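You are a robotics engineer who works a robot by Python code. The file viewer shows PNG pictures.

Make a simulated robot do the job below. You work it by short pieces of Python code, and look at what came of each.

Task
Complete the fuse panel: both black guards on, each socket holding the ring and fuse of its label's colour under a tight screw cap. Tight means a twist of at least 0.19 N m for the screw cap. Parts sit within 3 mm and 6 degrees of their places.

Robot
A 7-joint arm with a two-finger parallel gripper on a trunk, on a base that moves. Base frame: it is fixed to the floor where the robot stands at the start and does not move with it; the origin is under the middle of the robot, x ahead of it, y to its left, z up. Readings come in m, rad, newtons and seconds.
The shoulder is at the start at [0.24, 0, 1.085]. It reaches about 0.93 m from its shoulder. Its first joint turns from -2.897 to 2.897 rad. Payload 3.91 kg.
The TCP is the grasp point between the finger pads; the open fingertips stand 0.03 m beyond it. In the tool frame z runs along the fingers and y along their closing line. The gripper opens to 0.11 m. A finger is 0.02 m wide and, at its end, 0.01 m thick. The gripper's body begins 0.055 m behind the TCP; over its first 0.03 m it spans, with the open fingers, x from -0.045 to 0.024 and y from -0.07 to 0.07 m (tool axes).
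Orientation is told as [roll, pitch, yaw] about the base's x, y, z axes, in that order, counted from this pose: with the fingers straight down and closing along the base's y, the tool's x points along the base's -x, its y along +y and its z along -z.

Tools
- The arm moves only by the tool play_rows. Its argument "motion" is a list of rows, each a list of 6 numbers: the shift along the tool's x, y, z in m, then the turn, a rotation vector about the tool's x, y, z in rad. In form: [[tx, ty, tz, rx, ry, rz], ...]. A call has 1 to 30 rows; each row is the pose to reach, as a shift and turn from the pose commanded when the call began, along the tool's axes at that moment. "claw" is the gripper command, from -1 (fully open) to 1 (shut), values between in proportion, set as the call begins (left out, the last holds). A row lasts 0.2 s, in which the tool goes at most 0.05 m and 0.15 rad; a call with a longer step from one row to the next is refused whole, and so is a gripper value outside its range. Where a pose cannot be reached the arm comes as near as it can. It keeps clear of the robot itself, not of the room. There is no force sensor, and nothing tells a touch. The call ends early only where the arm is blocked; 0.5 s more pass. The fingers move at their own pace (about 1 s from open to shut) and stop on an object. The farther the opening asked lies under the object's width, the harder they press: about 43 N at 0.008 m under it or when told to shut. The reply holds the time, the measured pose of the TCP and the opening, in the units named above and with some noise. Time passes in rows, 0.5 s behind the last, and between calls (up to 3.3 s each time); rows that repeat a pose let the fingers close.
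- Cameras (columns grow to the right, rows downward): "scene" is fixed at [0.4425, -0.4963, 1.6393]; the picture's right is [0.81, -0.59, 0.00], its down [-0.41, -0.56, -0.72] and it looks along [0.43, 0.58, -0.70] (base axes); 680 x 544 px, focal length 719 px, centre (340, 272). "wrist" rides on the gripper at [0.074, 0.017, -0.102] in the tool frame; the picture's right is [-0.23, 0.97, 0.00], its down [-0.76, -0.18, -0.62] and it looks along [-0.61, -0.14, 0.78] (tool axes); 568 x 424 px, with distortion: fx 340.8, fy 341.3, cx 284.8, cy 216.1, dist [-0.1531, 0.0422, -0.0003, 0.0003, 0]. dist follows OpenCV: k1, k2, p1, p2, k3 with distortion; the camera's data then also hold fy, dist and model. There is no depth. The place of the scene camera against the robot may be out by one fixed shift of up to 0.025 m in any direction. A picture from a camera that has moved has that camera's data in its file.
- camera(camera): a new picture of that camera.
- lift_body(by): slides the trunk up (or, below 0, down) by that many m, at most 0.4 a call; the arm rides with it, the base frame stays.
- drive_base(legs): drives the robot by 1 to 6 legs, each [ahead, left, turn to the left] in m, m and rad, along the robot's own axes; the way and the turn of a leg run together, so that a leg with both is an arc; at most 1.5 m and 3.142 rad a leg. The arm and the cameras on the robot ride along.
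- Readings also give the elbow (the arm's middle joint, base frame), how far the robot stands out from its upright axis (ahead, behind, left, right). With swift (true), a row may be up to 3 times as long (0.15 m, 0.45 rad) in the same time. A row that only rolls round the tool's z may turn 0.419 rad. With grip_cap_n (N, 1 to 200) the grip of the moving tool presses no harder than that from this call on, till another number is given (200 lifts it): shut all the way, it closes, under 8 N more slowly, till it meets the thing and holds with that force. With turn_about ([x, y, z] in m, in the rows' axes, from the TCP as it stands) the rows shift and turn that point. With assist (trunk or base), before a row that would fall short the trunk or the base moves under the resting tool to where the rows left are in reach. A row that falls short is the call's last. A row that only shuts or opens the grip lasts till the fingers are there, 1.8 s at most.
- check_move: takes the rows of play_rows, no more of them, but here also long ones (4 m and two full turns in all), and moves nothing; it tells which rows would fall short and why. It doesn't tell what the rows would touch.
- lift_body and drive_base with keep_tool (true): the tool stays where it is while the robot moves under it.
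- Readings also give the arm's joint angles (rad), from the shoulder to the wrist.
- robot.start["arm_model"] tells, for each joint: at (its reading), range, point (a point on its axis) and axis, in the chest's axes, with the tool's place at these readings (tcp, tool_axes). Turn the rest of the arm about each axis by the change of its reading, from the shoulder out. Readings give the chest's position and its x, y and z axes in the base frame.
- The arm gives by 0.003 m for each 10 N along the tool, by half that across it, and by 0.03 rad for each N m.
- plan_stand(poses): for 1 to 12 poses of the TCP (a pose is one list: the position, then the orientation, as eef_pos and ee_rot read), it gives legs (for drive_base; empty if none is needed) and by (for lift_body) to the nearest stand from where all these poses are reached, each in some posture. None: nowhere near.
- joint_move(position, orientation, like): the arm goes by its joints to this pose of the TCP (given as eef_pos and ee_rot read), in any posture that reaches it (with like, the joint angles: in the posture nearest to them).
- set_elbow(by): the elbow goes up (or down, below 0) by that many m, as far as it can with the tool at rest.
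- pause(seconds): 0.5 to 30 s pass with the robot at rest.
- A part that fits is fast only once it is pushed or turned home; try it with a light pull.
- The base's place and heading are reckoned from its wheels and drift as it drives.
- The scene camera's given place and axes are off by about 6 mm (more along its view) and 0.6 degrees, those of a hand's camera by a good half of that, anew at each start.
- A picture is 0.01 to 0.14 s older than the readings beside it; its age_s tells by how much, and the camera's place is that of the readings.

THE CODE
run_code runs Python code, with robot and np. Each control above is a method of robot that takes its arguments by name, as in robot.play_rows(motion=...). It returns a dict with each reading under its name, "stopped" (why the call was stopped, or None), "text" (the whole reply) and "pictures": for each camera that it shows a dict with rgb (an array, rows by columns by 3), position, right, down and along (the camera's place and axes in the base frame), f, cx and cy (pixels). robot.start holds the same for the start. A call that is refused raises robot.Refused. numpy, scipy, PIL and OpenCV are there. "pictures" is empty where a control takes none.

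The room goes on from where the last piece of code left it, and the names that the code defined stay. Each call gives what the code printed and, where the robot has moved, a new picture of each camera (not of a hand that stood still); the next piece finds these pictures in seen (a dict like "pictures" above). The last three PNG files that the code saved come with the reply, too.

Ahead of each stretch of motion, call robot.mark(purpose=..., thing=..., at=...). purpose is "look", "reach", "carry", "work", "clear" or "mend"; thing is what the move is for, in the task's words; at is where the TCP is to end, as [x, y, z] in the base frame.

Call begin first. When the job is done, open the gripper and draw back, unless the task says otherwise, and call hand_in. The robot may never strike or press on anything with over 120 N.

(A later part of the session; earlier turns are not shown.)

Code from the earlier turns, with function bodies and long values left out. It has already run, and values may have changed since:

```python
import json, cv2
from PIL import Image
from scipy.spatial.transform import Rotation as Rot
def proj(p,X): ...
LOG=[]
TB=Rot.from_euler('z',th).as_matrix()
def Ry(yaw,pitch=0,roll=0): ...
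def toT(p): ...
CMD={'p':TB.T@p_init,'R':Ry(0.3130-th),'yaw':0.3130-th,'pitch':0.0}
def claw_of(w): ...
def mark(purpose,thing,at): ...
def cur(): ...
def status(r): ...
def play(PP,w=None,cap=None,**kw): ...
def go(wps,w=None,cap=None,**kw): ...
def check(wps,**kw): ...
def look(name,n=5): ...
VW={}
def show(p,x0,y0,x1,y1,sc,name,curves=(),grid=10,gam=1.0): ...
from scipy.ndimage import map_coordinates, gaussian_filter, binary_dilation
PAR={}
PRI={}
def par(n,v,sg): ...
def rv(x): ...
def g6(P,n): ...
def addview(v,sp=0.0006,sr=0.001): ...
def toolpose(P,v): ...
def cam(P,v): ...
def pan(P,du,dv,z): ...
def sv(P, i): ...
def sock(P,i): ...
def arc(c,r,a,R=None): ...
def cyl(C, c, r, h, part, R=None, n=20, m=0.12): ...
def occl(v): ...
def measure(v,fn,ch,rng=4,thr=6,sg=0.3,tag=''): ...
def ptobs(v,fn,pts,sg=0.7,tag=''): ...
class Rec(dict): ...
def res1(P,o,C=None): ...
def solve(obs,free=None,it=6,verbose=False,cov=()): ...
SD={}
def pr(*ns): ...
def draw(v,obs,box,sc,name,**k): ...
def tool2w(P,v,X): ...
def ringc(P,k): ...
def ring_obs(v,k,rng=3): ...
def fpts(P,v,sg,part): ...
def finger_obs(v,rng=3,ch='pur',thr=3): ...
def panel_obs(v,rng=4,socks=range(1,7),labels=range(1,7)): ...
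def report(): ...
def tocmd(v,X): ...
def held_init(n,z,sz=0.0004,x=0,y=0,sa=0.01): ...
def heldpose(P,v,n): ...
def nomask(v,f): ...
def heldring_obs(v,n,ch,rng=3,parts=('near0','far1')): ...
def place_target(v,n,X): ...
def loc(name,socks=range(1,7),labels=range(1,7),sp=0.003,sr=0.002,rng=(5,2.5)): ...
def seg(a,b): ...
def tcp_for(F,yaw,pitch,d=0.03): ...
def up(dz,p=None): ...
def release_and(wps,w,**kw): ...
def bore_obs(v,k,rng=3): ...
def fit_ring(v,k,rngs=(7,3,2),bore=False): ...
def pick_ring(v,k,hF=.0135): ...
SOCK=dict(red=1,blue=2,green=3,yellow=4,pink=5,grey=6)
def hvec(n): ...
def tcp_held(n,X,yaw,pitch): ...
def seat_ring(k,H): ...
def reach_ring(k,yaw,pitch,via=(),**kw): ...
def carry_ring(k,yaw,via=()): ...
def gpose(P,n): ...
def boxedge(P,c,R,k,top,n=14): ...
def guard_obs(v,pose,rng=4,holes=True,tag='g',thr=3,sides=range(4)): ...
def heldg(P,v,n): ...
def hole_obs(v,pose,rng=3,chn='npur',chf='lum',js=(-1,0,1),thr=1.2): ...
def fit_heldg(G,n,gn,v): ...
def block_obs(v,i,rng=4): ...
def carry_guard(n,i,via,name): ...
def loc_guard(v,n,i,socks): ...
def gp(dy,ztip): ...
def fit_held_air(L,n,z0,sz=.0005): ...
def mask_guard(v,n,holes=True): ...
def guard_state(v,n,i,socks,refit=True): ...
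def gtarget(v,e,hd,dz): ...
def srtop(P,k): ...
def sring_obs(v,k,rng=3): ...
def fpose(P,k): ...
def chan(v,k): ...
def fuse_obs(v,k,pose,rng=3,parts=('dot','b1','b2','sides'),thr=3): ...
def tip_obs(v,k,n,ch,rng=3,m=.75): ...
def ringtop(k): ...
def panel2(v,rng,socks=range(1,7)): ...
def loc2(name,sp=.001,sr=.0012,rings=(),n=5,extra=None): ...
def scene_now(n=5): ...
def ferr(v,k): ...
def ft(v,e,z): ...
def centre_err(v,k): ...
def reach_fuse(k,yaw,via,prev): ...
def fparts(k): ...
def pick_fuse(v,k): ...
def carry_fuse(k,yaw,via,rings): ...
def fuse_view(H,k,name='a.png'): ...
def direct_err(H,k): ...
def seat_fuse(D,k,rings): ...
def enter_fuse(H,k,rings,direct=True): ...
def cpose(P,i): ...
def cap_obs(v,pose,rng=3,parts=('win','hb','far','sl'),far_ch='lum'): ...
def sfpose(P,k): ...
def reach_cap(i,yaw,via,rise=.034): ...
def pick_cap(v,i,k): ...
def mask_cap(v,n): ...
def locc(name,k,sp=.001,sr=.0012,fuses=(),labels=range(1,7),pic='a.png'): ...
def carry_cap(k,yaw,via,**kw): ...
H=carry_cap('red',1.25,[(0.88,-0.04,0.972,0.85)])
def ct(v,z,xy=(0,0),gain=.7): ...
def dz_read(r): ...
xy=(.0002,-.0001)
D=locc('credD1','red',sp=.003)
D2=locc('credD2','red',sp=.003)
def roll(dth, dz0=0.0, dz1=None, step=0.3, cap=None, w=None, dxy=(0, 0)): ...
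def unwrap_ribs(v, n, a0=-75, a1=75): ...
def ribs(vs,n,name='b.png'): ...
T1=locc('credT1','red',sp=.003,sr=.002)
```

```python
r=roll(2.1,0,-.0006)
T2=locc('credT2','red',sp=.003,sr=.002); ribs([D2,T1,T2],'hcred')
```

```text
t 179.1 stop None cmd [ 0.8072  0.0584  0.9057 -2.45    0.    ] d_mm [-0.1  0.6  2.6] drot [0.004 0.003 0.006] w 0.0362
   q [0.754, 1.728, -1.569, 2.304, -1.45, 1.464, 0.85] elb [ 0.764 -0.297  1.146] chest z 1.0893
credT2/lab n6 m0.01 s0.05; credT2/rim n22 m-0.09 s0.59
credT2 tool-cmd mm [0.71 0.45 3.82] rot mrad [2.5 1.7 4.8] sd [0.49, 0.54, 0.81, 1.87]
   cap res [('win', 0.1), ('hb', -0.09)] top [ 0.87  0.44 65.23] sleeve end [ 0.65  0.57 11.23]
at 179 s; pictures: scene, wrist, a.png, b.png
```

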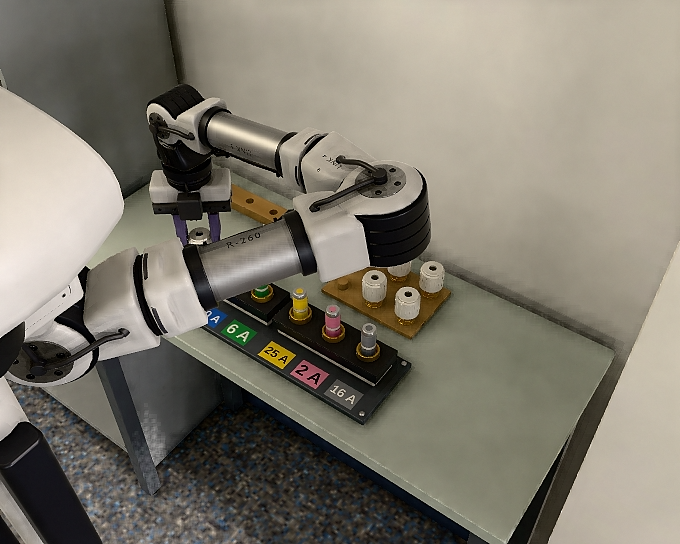

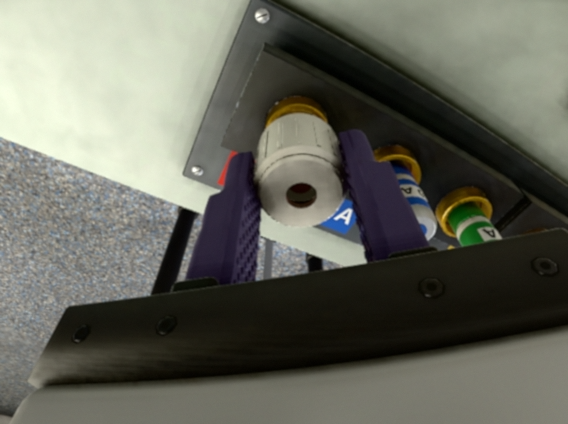

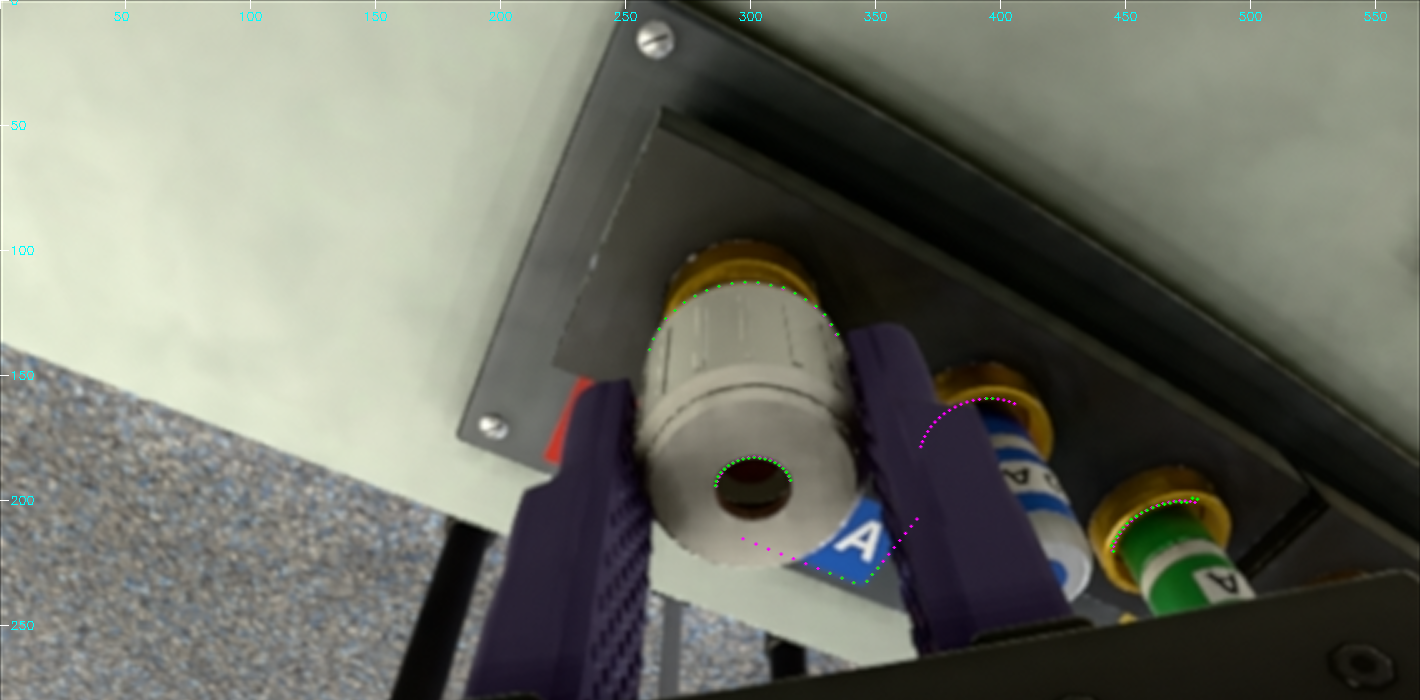

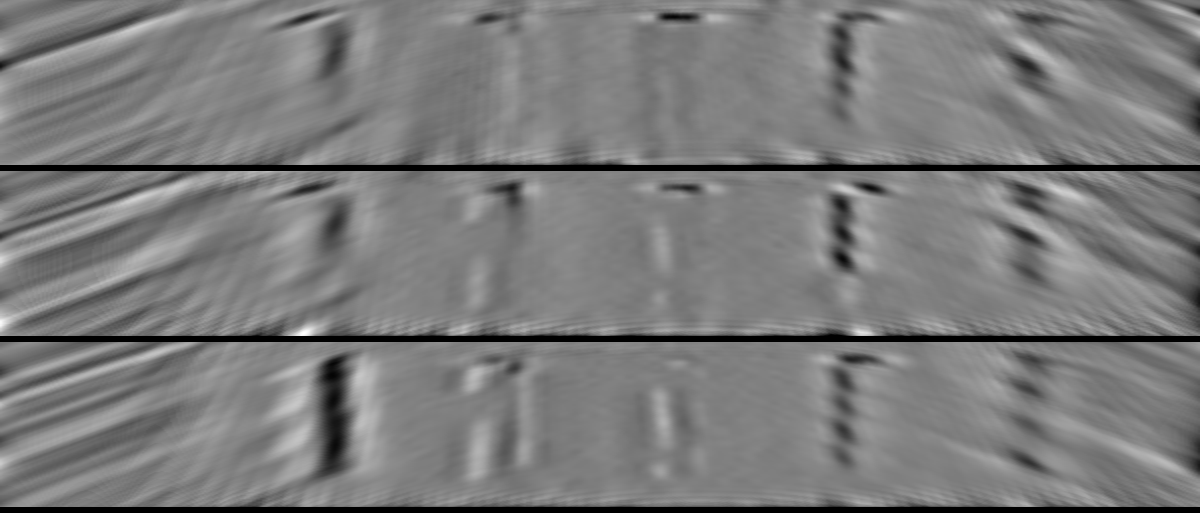

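```python
par('pl',.2030,.003);par('pf',-.081,.003);par('pb',.042,.003);par('scu0',-.074,.003);par('scu1',.036,.003);par('scv',.196,.003);par('scz',.8112,.001);par('scr',.0032,.0005)
def screw_obs(v,rng=2.5):
    o=[measure(v,lambda P,C,a=a,b=b:cyl(C,pan(P,P[a],b*P['scv'],P['scz']),P['scr'],0,'all1',n=14),'lum',rng,5,sg=.4,tag='screw') for a in('scu0','scu1') for b in(-1,1)]
    return [x for x in o if x and len(x['ok'])>9]
def plate_obs(v,rng=2.5):
    C=cam(PAR,v); d=C['position']-pan(PAR,0.,0.,0.); o=[]; t=np.linspace(.05,.95,30); t2=np.linspace(.1,.9,10)
    for k in range(4):
        near=[-d[1]>PAR['pl'],d[0]>PAR['pb'],d[1]>PAR['pl'],d[0]<PAR['pf']][k]
        def f(P,C,k=k,near=near):
            w=P['pb']-P['pf']
            a,b=[(P['pf']+w*t2,-P['pl']+0*t2),(P['pb']+0*t,P['pl']*(2*t-1)),(P['pb']-w*t2,P['pl']+0*t2),(P['pf']+0*t,P['pl']*(1-2*t))][k]
            return pan(P,a,b,P['zt'] if near else P['zp']-.0005)
        o.append(measure(v,f,'dark',rng,8,sg=.6,tag='plate%d'%near))
    return [x for x in o if x]
PV=['B','A','pinkH','pinkG','pinkP','pinkD','redP','gLH','gLH2','gLL2','fyellowP','fpinkP','credT1','credD1','credP']
for rng in(6,3,2):
    o=sum([screw_obs(VW[n],rng)+plate_obs(VW[n],rng) for n in PV],[]); solve(o,free=lambda n:n in('pl','pf','pb','scu0','scu1','scv','scz','scr'))
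pr('pl','pf','pb','scu0','scu1','scv','scz','scr')
def reloc(v,k,labels=range(1,7),pic=None):
    name=v['name']; n='hc'+k
    for rng in(4,2):
        o=panel_obs(v,rng,(),labels)+screw_obs(v,rng)+plate_obs(v,rng)
        o+=[x for x in [measure(v,lambda P,C,i=i:cyl(C,sock(P,i),P['Ri'],P['hc'],'near1',m=.5),'dark',min(rng,2.5),4,sg=1.,tag='rim') for i in range(1,7) if i not in CAPPED] if x]
        solve(o,free=lambda m:m.startswith(name+'.'),it=4)
    v['obs']=o; t,R=toolpose(PAR,v); oc=nomask(v,lambda:cap_obs(v,lambda P:heldpose(P,v,n),2.5,('win','hb')))
    c,Rc=heldpose(PAR,v,n); v['top']=c-sock(PAR,SOCK[k]); v['bot']=c-Rc[:,2]*.054-sock(PAR,SOCK[k]); v['drot']=Rot.from_matrix(R@Ry(*v['cmd'][3:]).T).as_rotvec()
    print(name,'tool-cmd mm',((t-v['cmd'][:3])*1e3).round(2),'rot mrad',(v['drot']*1e3).round(1),'sd',[round(float(SD[name+'.%d'%j])*1e3,2) for j in(0,1,2,5)],'rms %.2f'%np.median(np.abs(np.concatenate([res1(PAR,x) for x in o]))))
    print('   cap res',[(x['tag'],round(float(np.median(res1(PAR,x))),2)) for x in oc],'top',(v['top']*1e3).round(2),'sleeve end',(v['bot']*1e3).round(2))
    if pic: draw(v,o+oc,(0,0,568,280),2.5,pic,grid=50)
CAPPED={1}
for v_ in(D2,T1,T2): reloc(v_,'red',pic='a.png')
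Image.fromarray(np.hstack([show(v_,260,85,335,135,6.3,None,gam=.7) for v_ in(D2,T1,T2)])).save('b.png')
```

```text
pl=204.12±0.05, pf=-79.65±0.07, pb=43.74±0.08, scu0=-69.93±0.04, scu1=36.87±0.11, scv=195.81±0.04, scz=811.03±0.08, scr=3.69±0.03
credD2 tool-cmd mm [-0.04 -0.02  6.95] rot mrad [-0.7 -2.9 -2.1] sd [0.13, 0.16, 0.25, 1.05] rms 0.13
   cap res [('win', 0.01), ('hb', -0.18)] top [-0.1  -0.05 66.15] sleeve end [ 0.16 -0.02 12.15]
credT1 tool-cmd mm [-0.2   0.01  3.35] rot mrad [-3.7 -0.4  7.7] sd [0.18, 0.08, 0.19, 0.38] rms 0.13
   cap res [('win', 0.09), ('hb', -0.24)] top [-0.19  0.13 65.35] sleeve end [-0.1  -0.18 11.35]
credT2 tool-cmd mm [-0.01  0.04  2.94] rot mrad [2.2 2.1 6.1] sd [0.21, 0.21, 0.28, 0.92] rms 0.45
   cap res [('win', 0.1), ('hb', -0.09)] top [ 0.15  0.03 64.34] sleeve end [-0.09  0.14 10.34]
at 179 s; pictures: a.png, b.png
```

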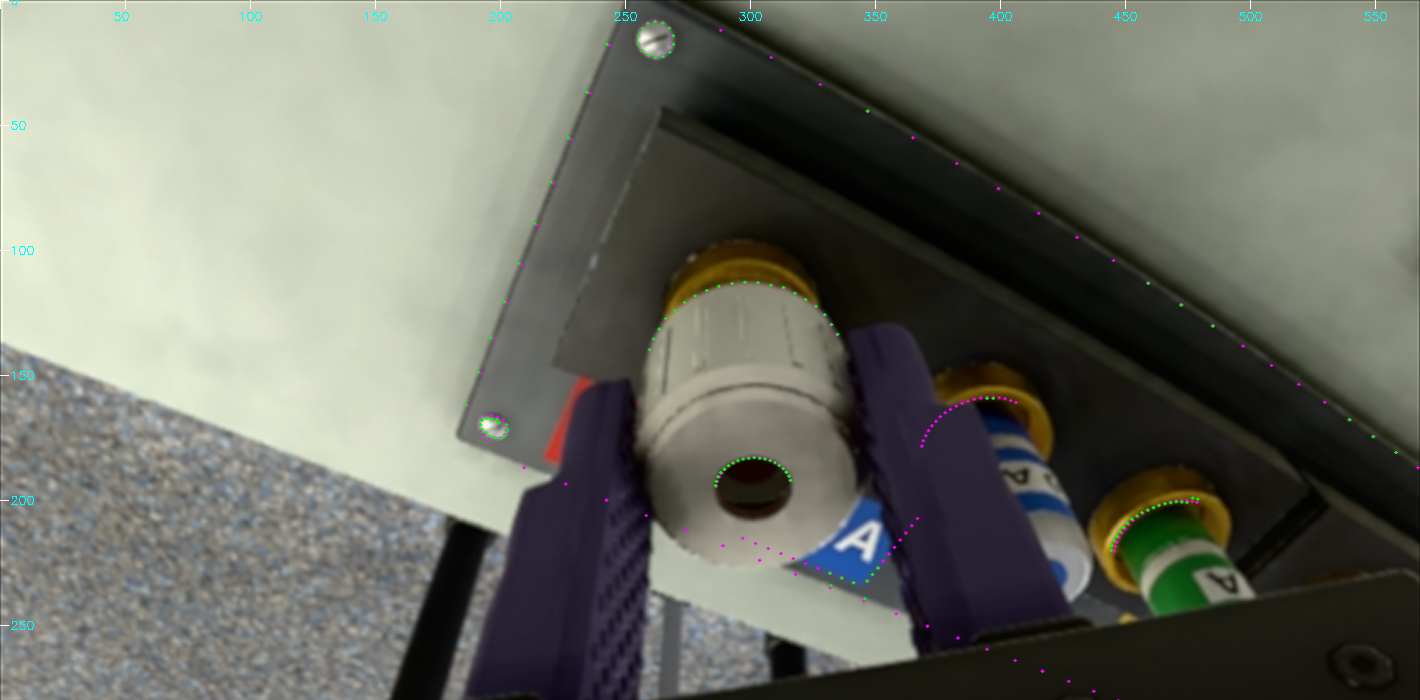

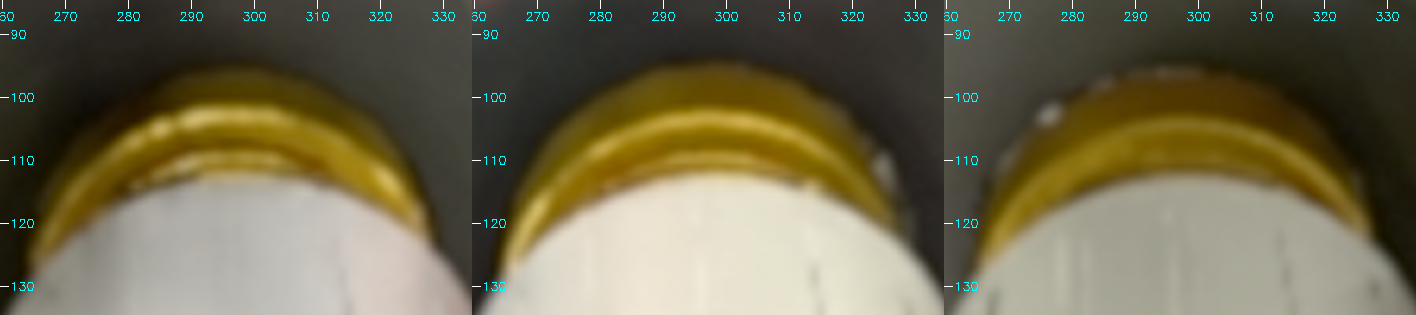

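```python
def locc(name,k,sp=.003,sr=.002,pic='a.png',labels=range(1,7)):
    v=look(name); addview(v,sp=sp,sr=sr); mask_cap(v,'hc'+k); reloc(v,k,labels,pic); return v
r=roll(2.05,0,-.001); print([l for l in r['text'].split('\n') if 'allow' in l])
T3=locc('credT3','red'); ribs([T1,T2,T3],'hcred')
```

```text
t 181.2 stop None cmd [ 0.8072  0.0584  0.9047 -4.5     0.    ] d_mm [ 0.6 -0.7  2. ] drot [ 0.001 -0.003  0.004] w 0.0362
   q [0.747, 1.836, -1.632, 2.307, -1.414, 1.347, 2.889] elb [ 0.759 -0.293  1.189] chest z 1.0939
["joints allow a turn about the tool's z of: [0.175, -5.934]"]
credT3 tool-cmd mm [-0.13  0.01  2.16] rot mrad [ 0.8 -3.6  6.1] sd [0.21, 0.22, 0.39, 1.37] rms 0.07
   cap res [('win', 0.17), ('hb', -0.19)] top [-0.15 -0.08 62.56] sleeve end [0.09 0.08 8.57]
at 181 s; pictures: scene, wrist, a.png, b.png
```

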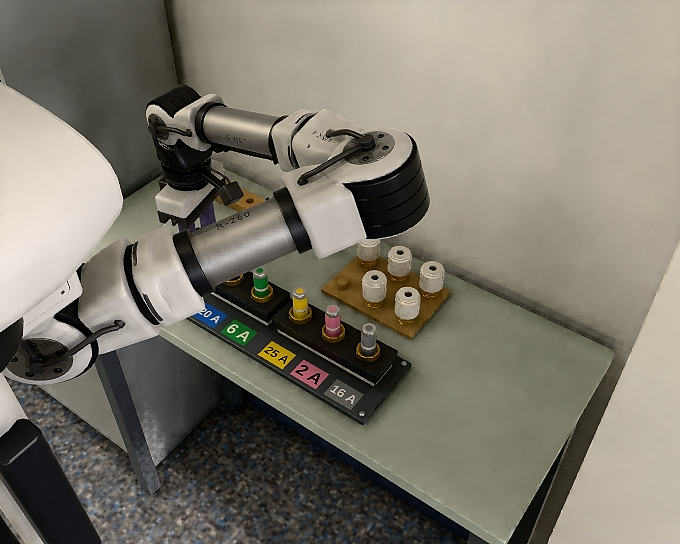

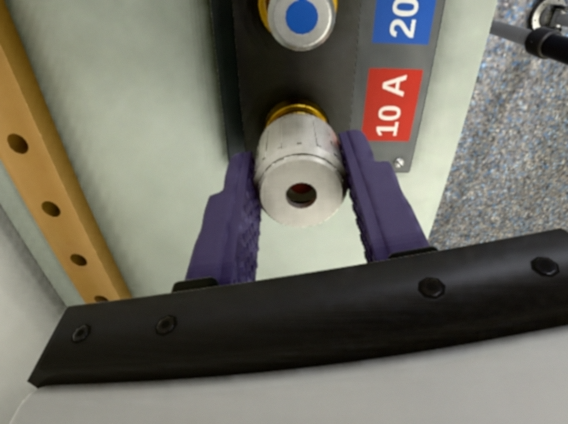

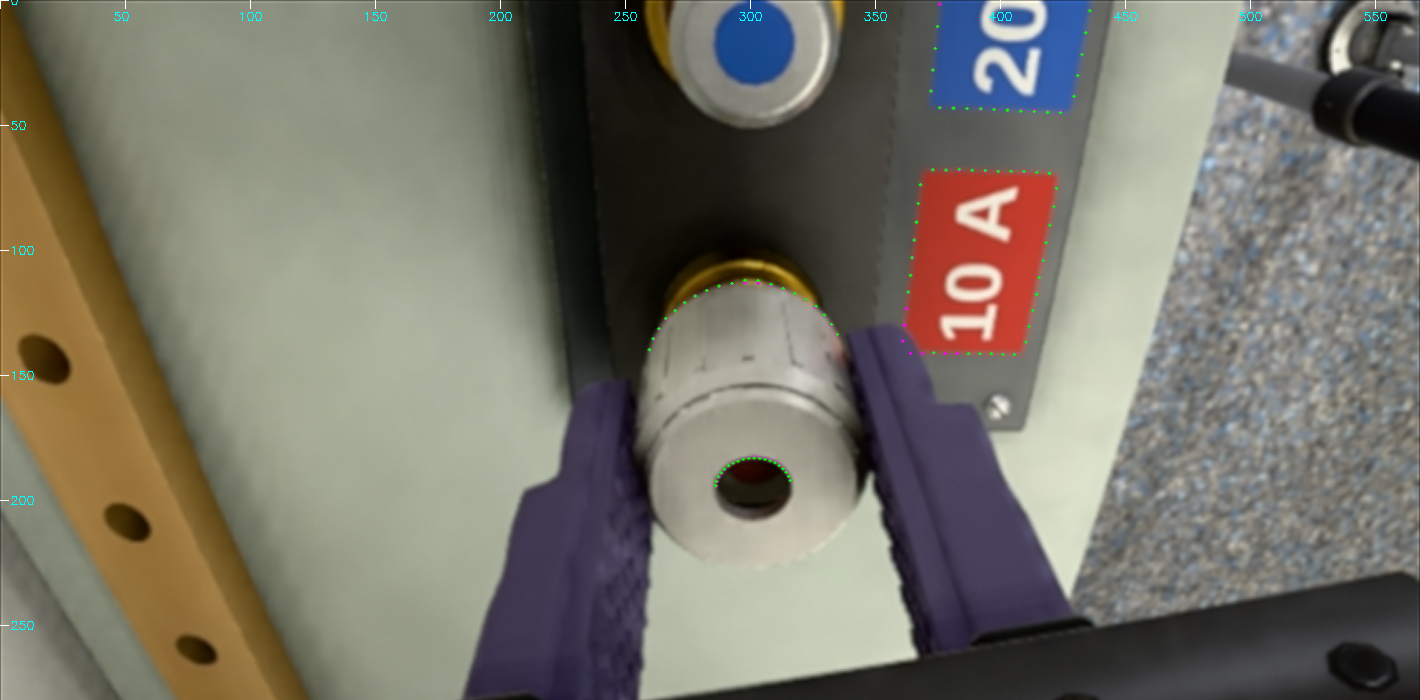

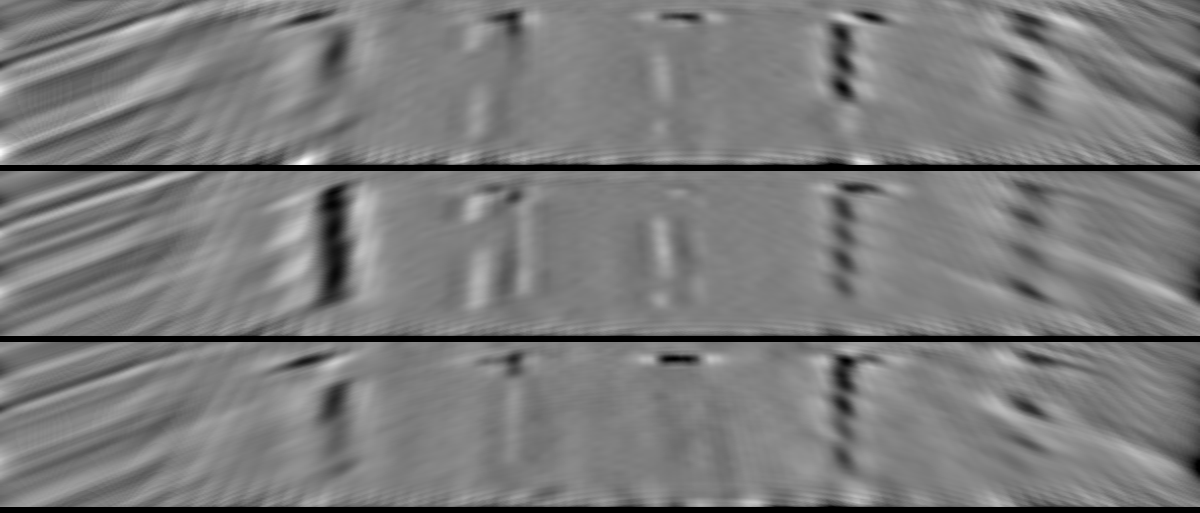

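```python
PITCH=.00363
def regrip(back,dz,cap):
    play([up(dz)],w=0.044)
    roll(-back,0,step=.41)
    r=play([cur()],w=0.0,cap=cap); return r
r=regrip(5.75,.002,15); print([l for l in r['text'].split('\n') if 'allow' in l])
T4=locc('credT4','red',pic=None)
r=roll(1.6,0,-1.6/6.283*PITCH)
T5=locc('credT5','red'); ribs([T3,T4,T5],'hcred')
```

```text
t 181.9 stop None cmd [ 0.8072  0.0584  0.9067 -4.5     0.    ] d_mm [ 0.6 -0.2 -1. ] drot [-0.    -0.003 -0.   ] w 0.0443
   q [0.747, 1.836, -1.634, 2.309, -1.415, 1.346, 2.894] elb [ 0.762 -0.29   1.184] chest z 1.0937
t 185.8 stop None cmd [0.8072 0.0584 0.9067 1.25   0.    ] d_mm [ 0.7 -0.5 -1.3] drot [-0.001  0.001  0.005] w 0.0443
   q [0.75, 1.595, -1.529, 2.307, -1.525, 1.585, -2.836] elb [ 0.766 -0.302  1.102] chest z 1.0941
t 187.1 stop None cmd [0.8072 0.0584 0.9067 1.25   0.    ] d_mm [ 0.5 -0.6 -1.3] drot [ 0.001  0.001 -0.   ] w 0.0363
   q [0.75, 1.595, -1.529, 2.309, -1.525, 1.585, -2.831] elb [ 0.766 -0.302  1.102] chest z 1.0941
["joints allow a turn about the tool's z of: [5.934, -0.175]"]
credT4 tool-cmd mm [ 0.05 -0.27 -0.91] rot mrad [ 1.4  0.4 -0.4] sd [0.18, 0.2, 0.26, 1.47] rms 0.12
   cap res [('win', 1.63), ('hb', 1.05)] top [-0.03 -0.29 61.49] sleeve end [ 0.05 -0.14  7.49]
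t 189.5 stop None cmd [ 0.8072  0.0584  0.9058 -0.35    0.    ] d_mm [-0.3  1.4 -0.6] drot [0.    0.    0.007] w 0.0363
   q [0.75, 1.642, -1.546, 2.307, -1.503, 1.541, -1.237] elb [ 0.768 -0.3    1.118] chest z 1.0922
credT5 tool-cmd mm [-0.33  0.03 -0.81] rot mrad [-1.7 -0.9  4.6] sd [0.17, 0.08, 0.18, 0.37] rms 0.13
   cap res [('win', 1.66), ('hb', 0.97)] top [-0.32  0.16 60.66] sleeve end [-0.2  -0.04  6.66]
at 190 s; pictures: scene, wrist, a.png, b.png
```

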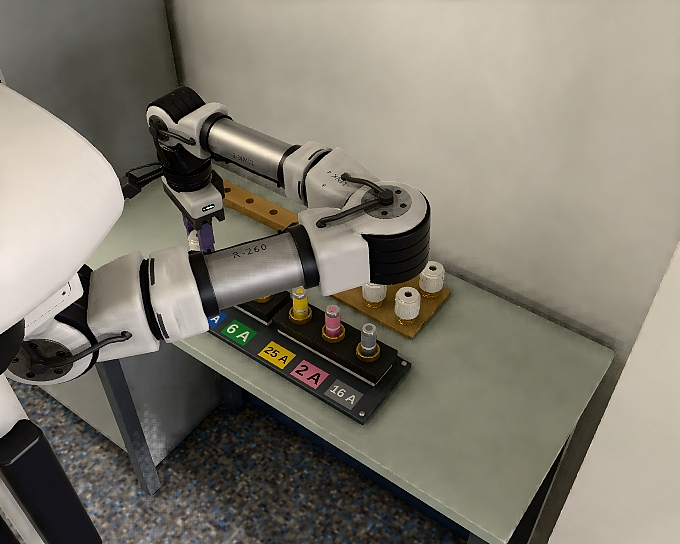

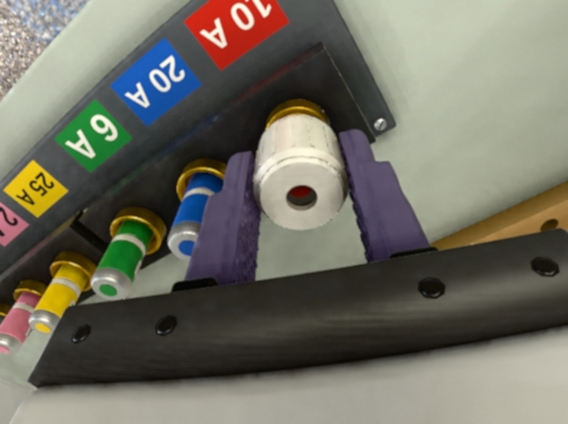

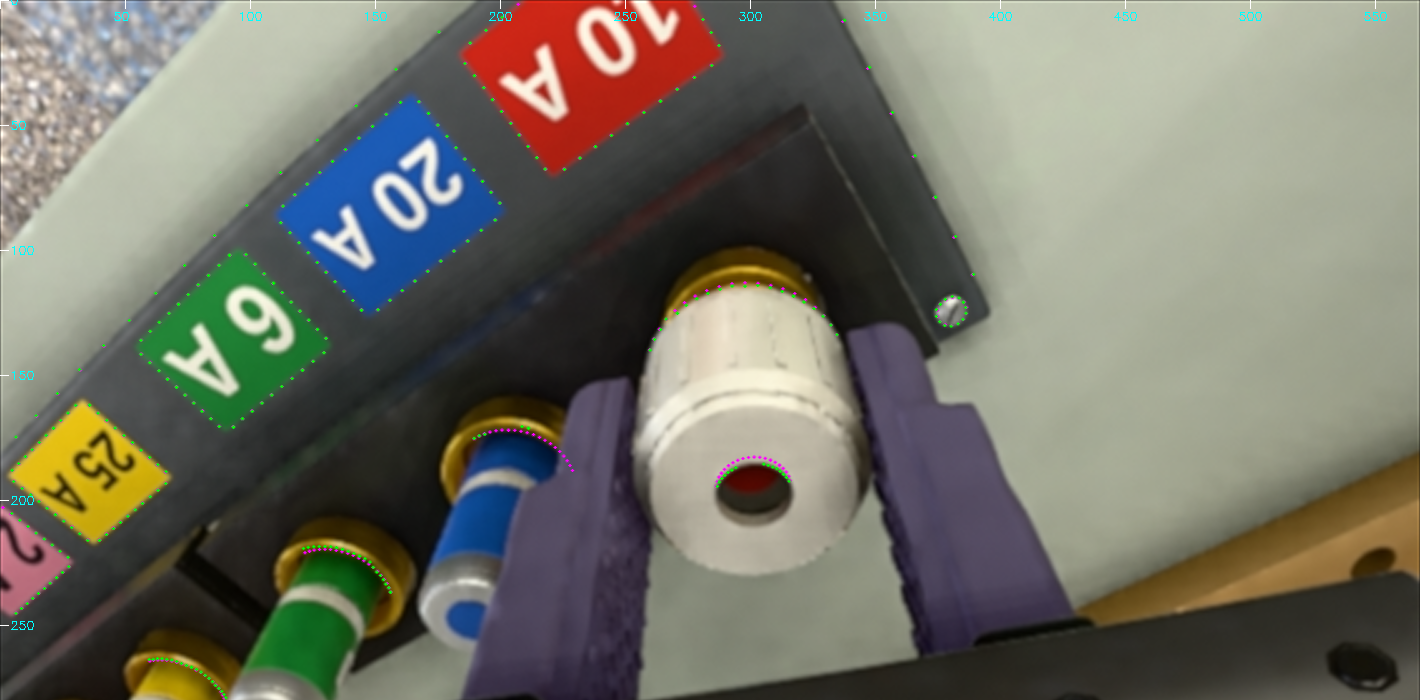

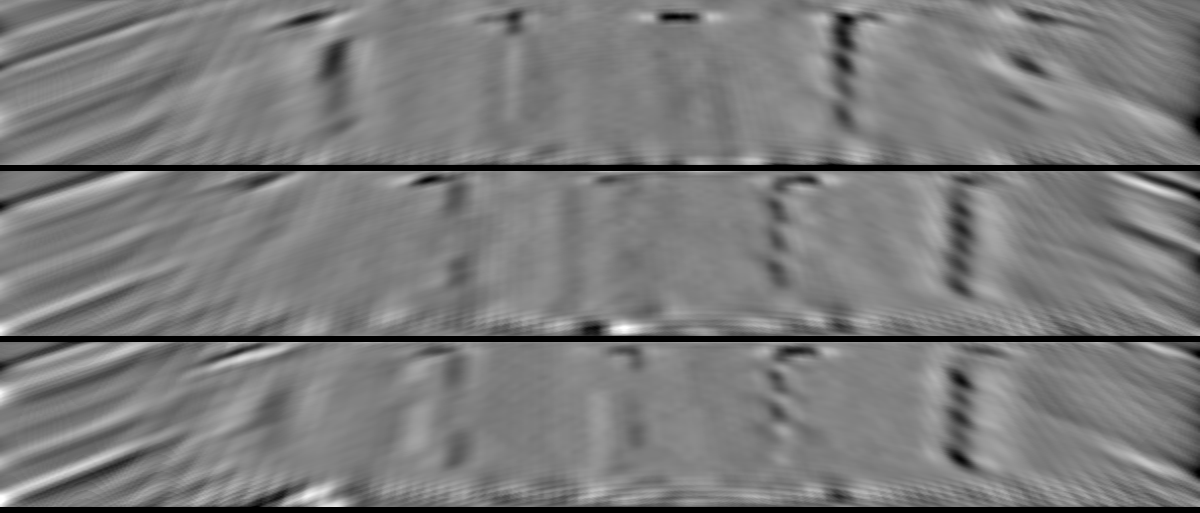

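```python
def refit_cap(v,k):
    n='hc'+k; PRI[n+'.z']=(PAR[n+'.z'],.002); PRI[n+'.x']=(PAR[n+'.x'],.0002)
    for rng in(4,2):
        o=nomask(v,lambda:cap_obs(v,lambda P:heldpose(P,v,n),rng,('win','hb'))); solve(o,free=lambda m:m in(n+'.x',n+'.y',n+'.z'))
    c,Rc=heldpose(PAR,v,n); v['top']=c-sock(PAR,SOCK[k]); print('   in hand',(hvec(n)*1e3).round(2),'top',(v['top']*1e3).round(2))
refit_cap(T5,'red')
r=roll(1.5,0,-1.5/6.283*PITCH)
T6=locc('credT6','red'); ribs([T4,T5,T6],'hcred')
```

```text
in hand [0.18 0.13 2.15] top [-0.41  0.22 62.47]
t 191.4 stop None cmd [ 0.8072  0.0584  0.9049 -1.85    0.    ] d_mm [-0.3  0.7 -0.4] drot [ 0.001 -0.002 -0.   ] w 0.0363
   q [0.752, 1.695, -1.573, 2.309, -1.48, 1.485, 0.262] elb [ 0.765 -0.301  1.137] chest z 1.0926
credT6 tool-cmd mm [-0.31  0.18 -0.7 ] rot mrad [-0.1 -1.5  1. ] sd [0.2, 0.16, 0.25, 0.79] rms 0.18
   cap res [('win', 0.0), ('hb', 0.04)] top [-0.09  0.32 61.72] sleeve end [-0.11  0.24  7.72]
at 191 s; pictures: scene, wrist, a.png, b.png
```

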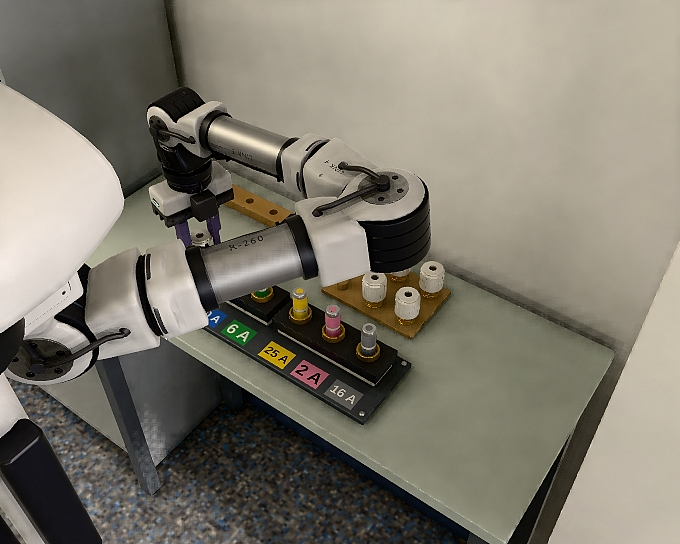

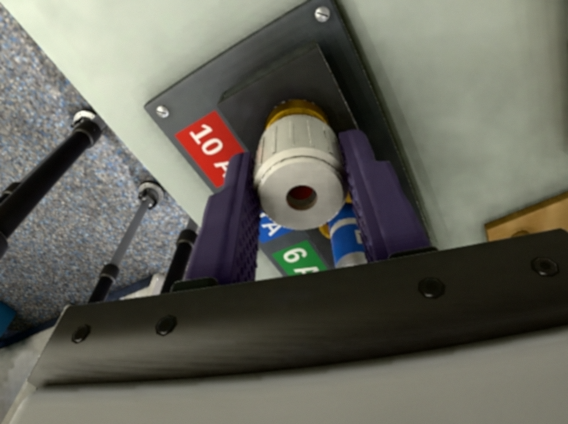

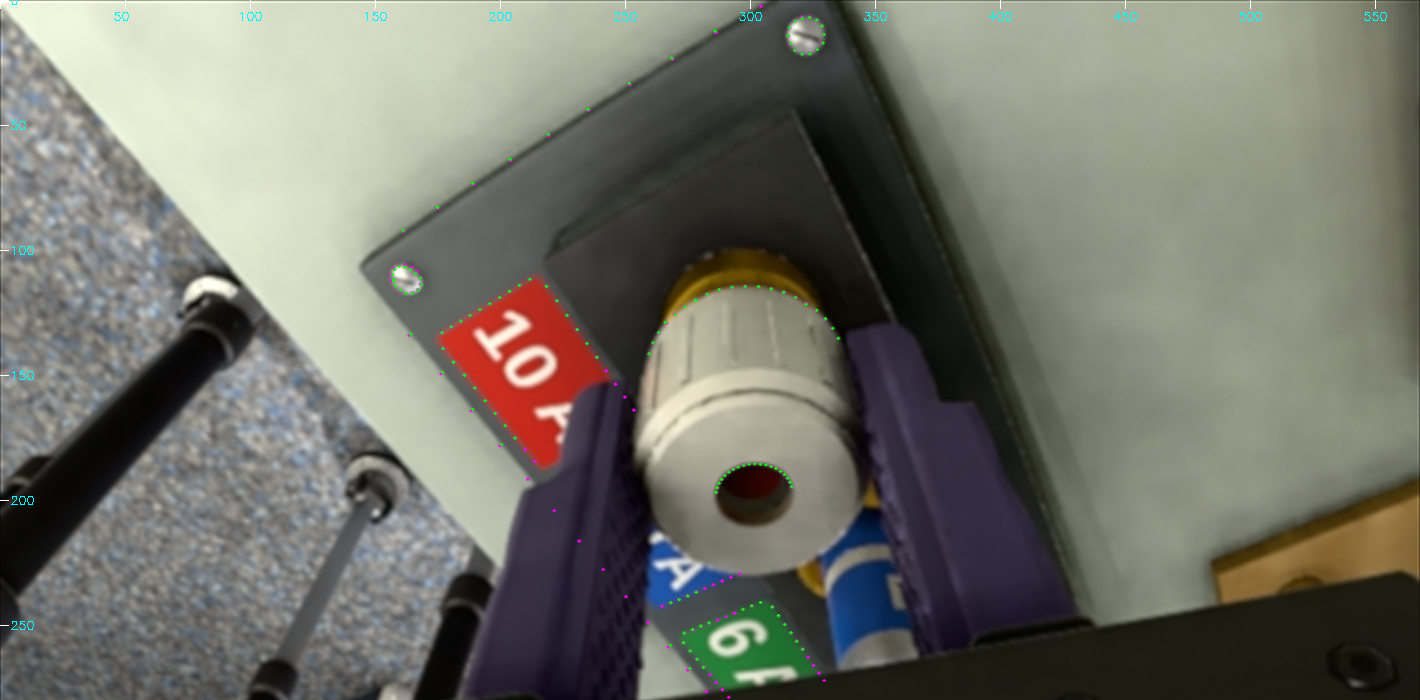

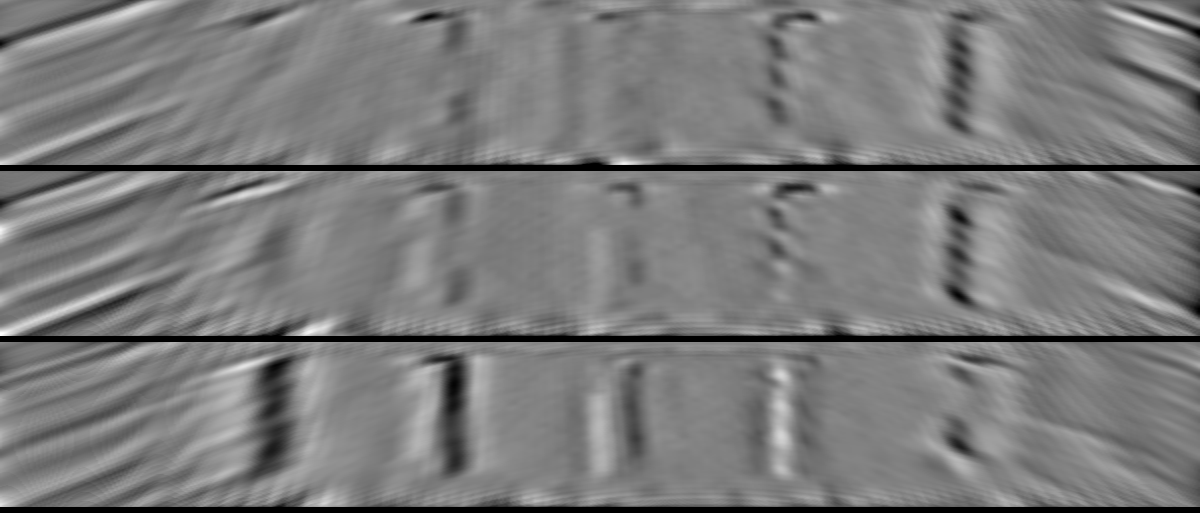

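```python
PITCH=.003
r=roll(1.3,0,-1.3/6.283*PITCH)
T7=locc('credT7','red',pic=None); ribs([T5,T6,T7],'hcred')
if T7['drot'][2]<.01:
    r=roll(1.35,0,-1.35/6.283*PITCH)
    T8=locc('credT8','red'); ribs([T6,T7,T8],'hcred')
```

```text
t 193.2 stop None cmd [ 0.8072  0.0584  0.9043 -3.15    0.    ] d_mm [ 0.1  1.6 -1. ] drot [ 0.002 -0.003 -0.002] w 0.0363
   q [0.752, 1.744, -1.59, 2.309, -1.457, 1.438, 1.56] elb [ 0.763 -0.298  1.15 ] chest z 1.0895
credT7 tool-cmd mm [ 0.09 -0.   -0.83] rot mrad [ 1.5 -1.6 -1.2] sd [0.22, 0.18, 0.24, 0.95] rms 0.27
   cap res [('win', -0.22), ('hb', 0.18)] top [ 0.31 -0.12 60.97] sleeve end [0.29 0.03 6.97]
t 195.4 stop None cmd [ 0.8072  0.0584  0.9037 -4.5     0.    ] d_mm [ 0.6  0.5 -0.9] drot [-0.001  0.002  0.003] w 0.0363
   q [0.749, 1.819, -1.628, 2.307, -1.422, 1.363, 2.896] elb [ 0.761 -0.294  1.176] chest z 1.0898
credT8 tool-cmd mm [ 0.12 -0.07 -1.23] rot mrad [-0.9  0.5  2. ] sd [0.2, 0.21, 0.38, 1.37] rms 0.09
   cap res [('win', -0.1), ('hb', 0.12)] top [ 0.07 -0.27 59.93] sleeve end [ 0.1  -0.2   5.93]
at 195 s; pictures: scene, wrist, a.png, b.png
```

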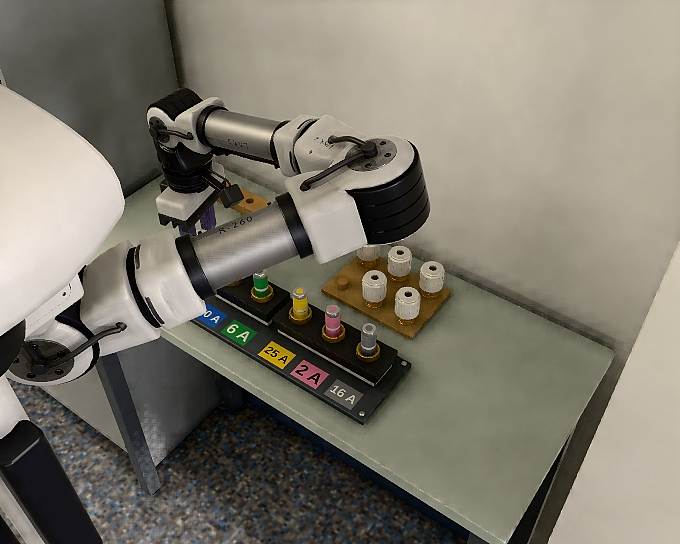

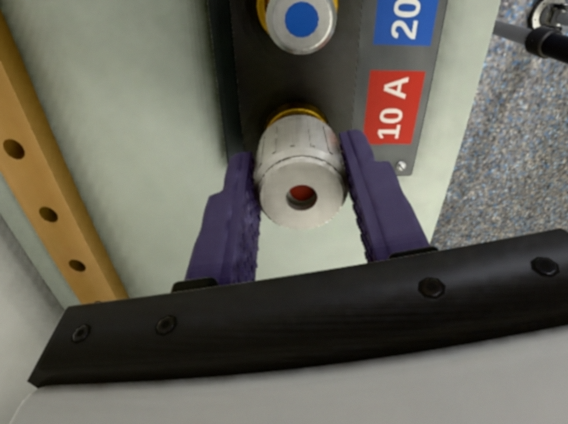

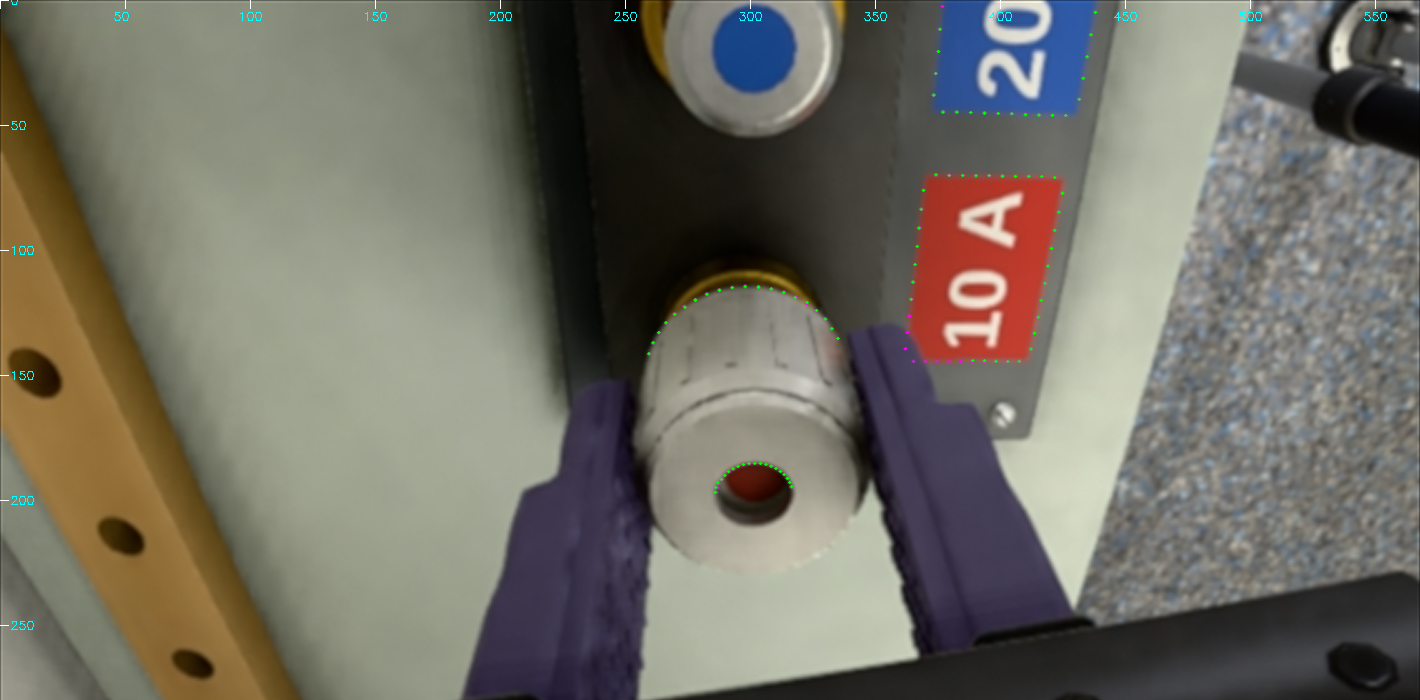

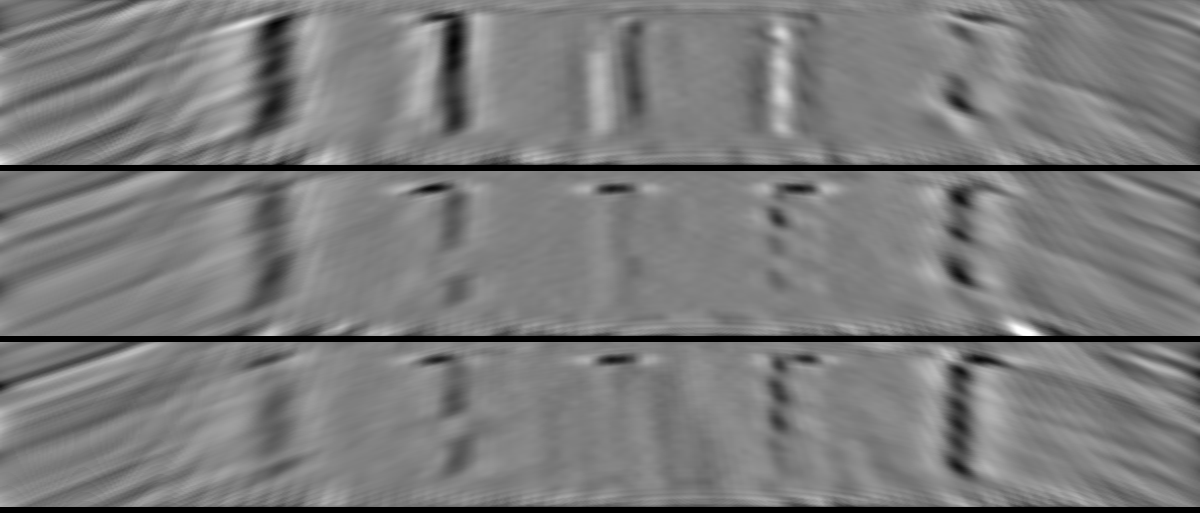

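```python
r=regrip(5.75,-.0005,15)
T9=locc('credT9','red',pic=None); refit_cap(T9,'red')
r=roll(1.3,0,-1.3/6.283*PITCH)
T10=locc('credT10','red'); ribs([T9,T10],'hcred')
```

```text
t 196.8 stop None cmd [ 0.8072  0.0584  0.9032 -4.5     0.    ] d_mm [-1.1  0.7 -1.4] drot [-0.001  0.002  0.003] w 0.0444
   q [0.749, 1.819, -1.628, 2.311, -1.424, 1.363, 2.896] elb [ 0.761 -0.296  1.177] chest z 1.0899
t 200.8 stop None cmd [0.8072 0.0584 0.9032 1.25   0.    ] d_mm [-1.2  0.2 -0.8] drot [ 0.001 -0.001  0.005] w 0.0444
   q [0.749, 1.593, -1.552, 2.311, -1.543, 1.571, -2.834] elb [ 0.766 -0.301  1.104] chest z 1.0971
t 202.1 stop None cmd [0.8072 0.0584 0.9032 1.25   0.    ] d_mm [-0.7  0.4 -0.7] drot [ 0.002 -0.004  0.005] w 0.0362
   q [0.75, 1.595, -1.55, 2.313, -1.543, 1.569, -2.834] elb [ 0.765 -0.302  1.108] chest z 1.0971
credT9 tool-cmd mm [-0.05 -0.26 -0.58] rot mrad [ 2.1 -2.8  5.3] sd [0.18, 0.2, 0.25, 1.47] rms 0.12
   cap res [('win', -0.23), ('hb', -0.22)] top [-0.18 -0.37 60.07] sleeve end [ 0.07 -0.19  6.07]
   in hand [0.22 0.09 2.32] top [-0.15 -0.42 59.91]
t 203.9 stop None cmd [ 0.8072  0.0584  0.9025 -0.05    0.    ] d_mm [-0.7  1.1 -1. ] drot [-0.    -0.004  0.001] w 0.0361
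   q [0.749, 1.604, -1.566, 2.311, -1.546, 1.553, -1.529] elb [ 0.768 -0.302  1.114] chest z 1.0993
credT10 tool-cmd mm [-0.44  0.01 -0.49] rot mrad [-3.2 -4.7  2.4] sd [0.18, 0.11, 0.21, 0.55] rms 0.11
   cap res [('win', 0.08), ('hb', -0.13)] top [-0.6   0.11 59.37] sleeve end [-0.24 -0.14  5.37]
at 204 s; pictures: scene, wrist, a.png, b.png
```

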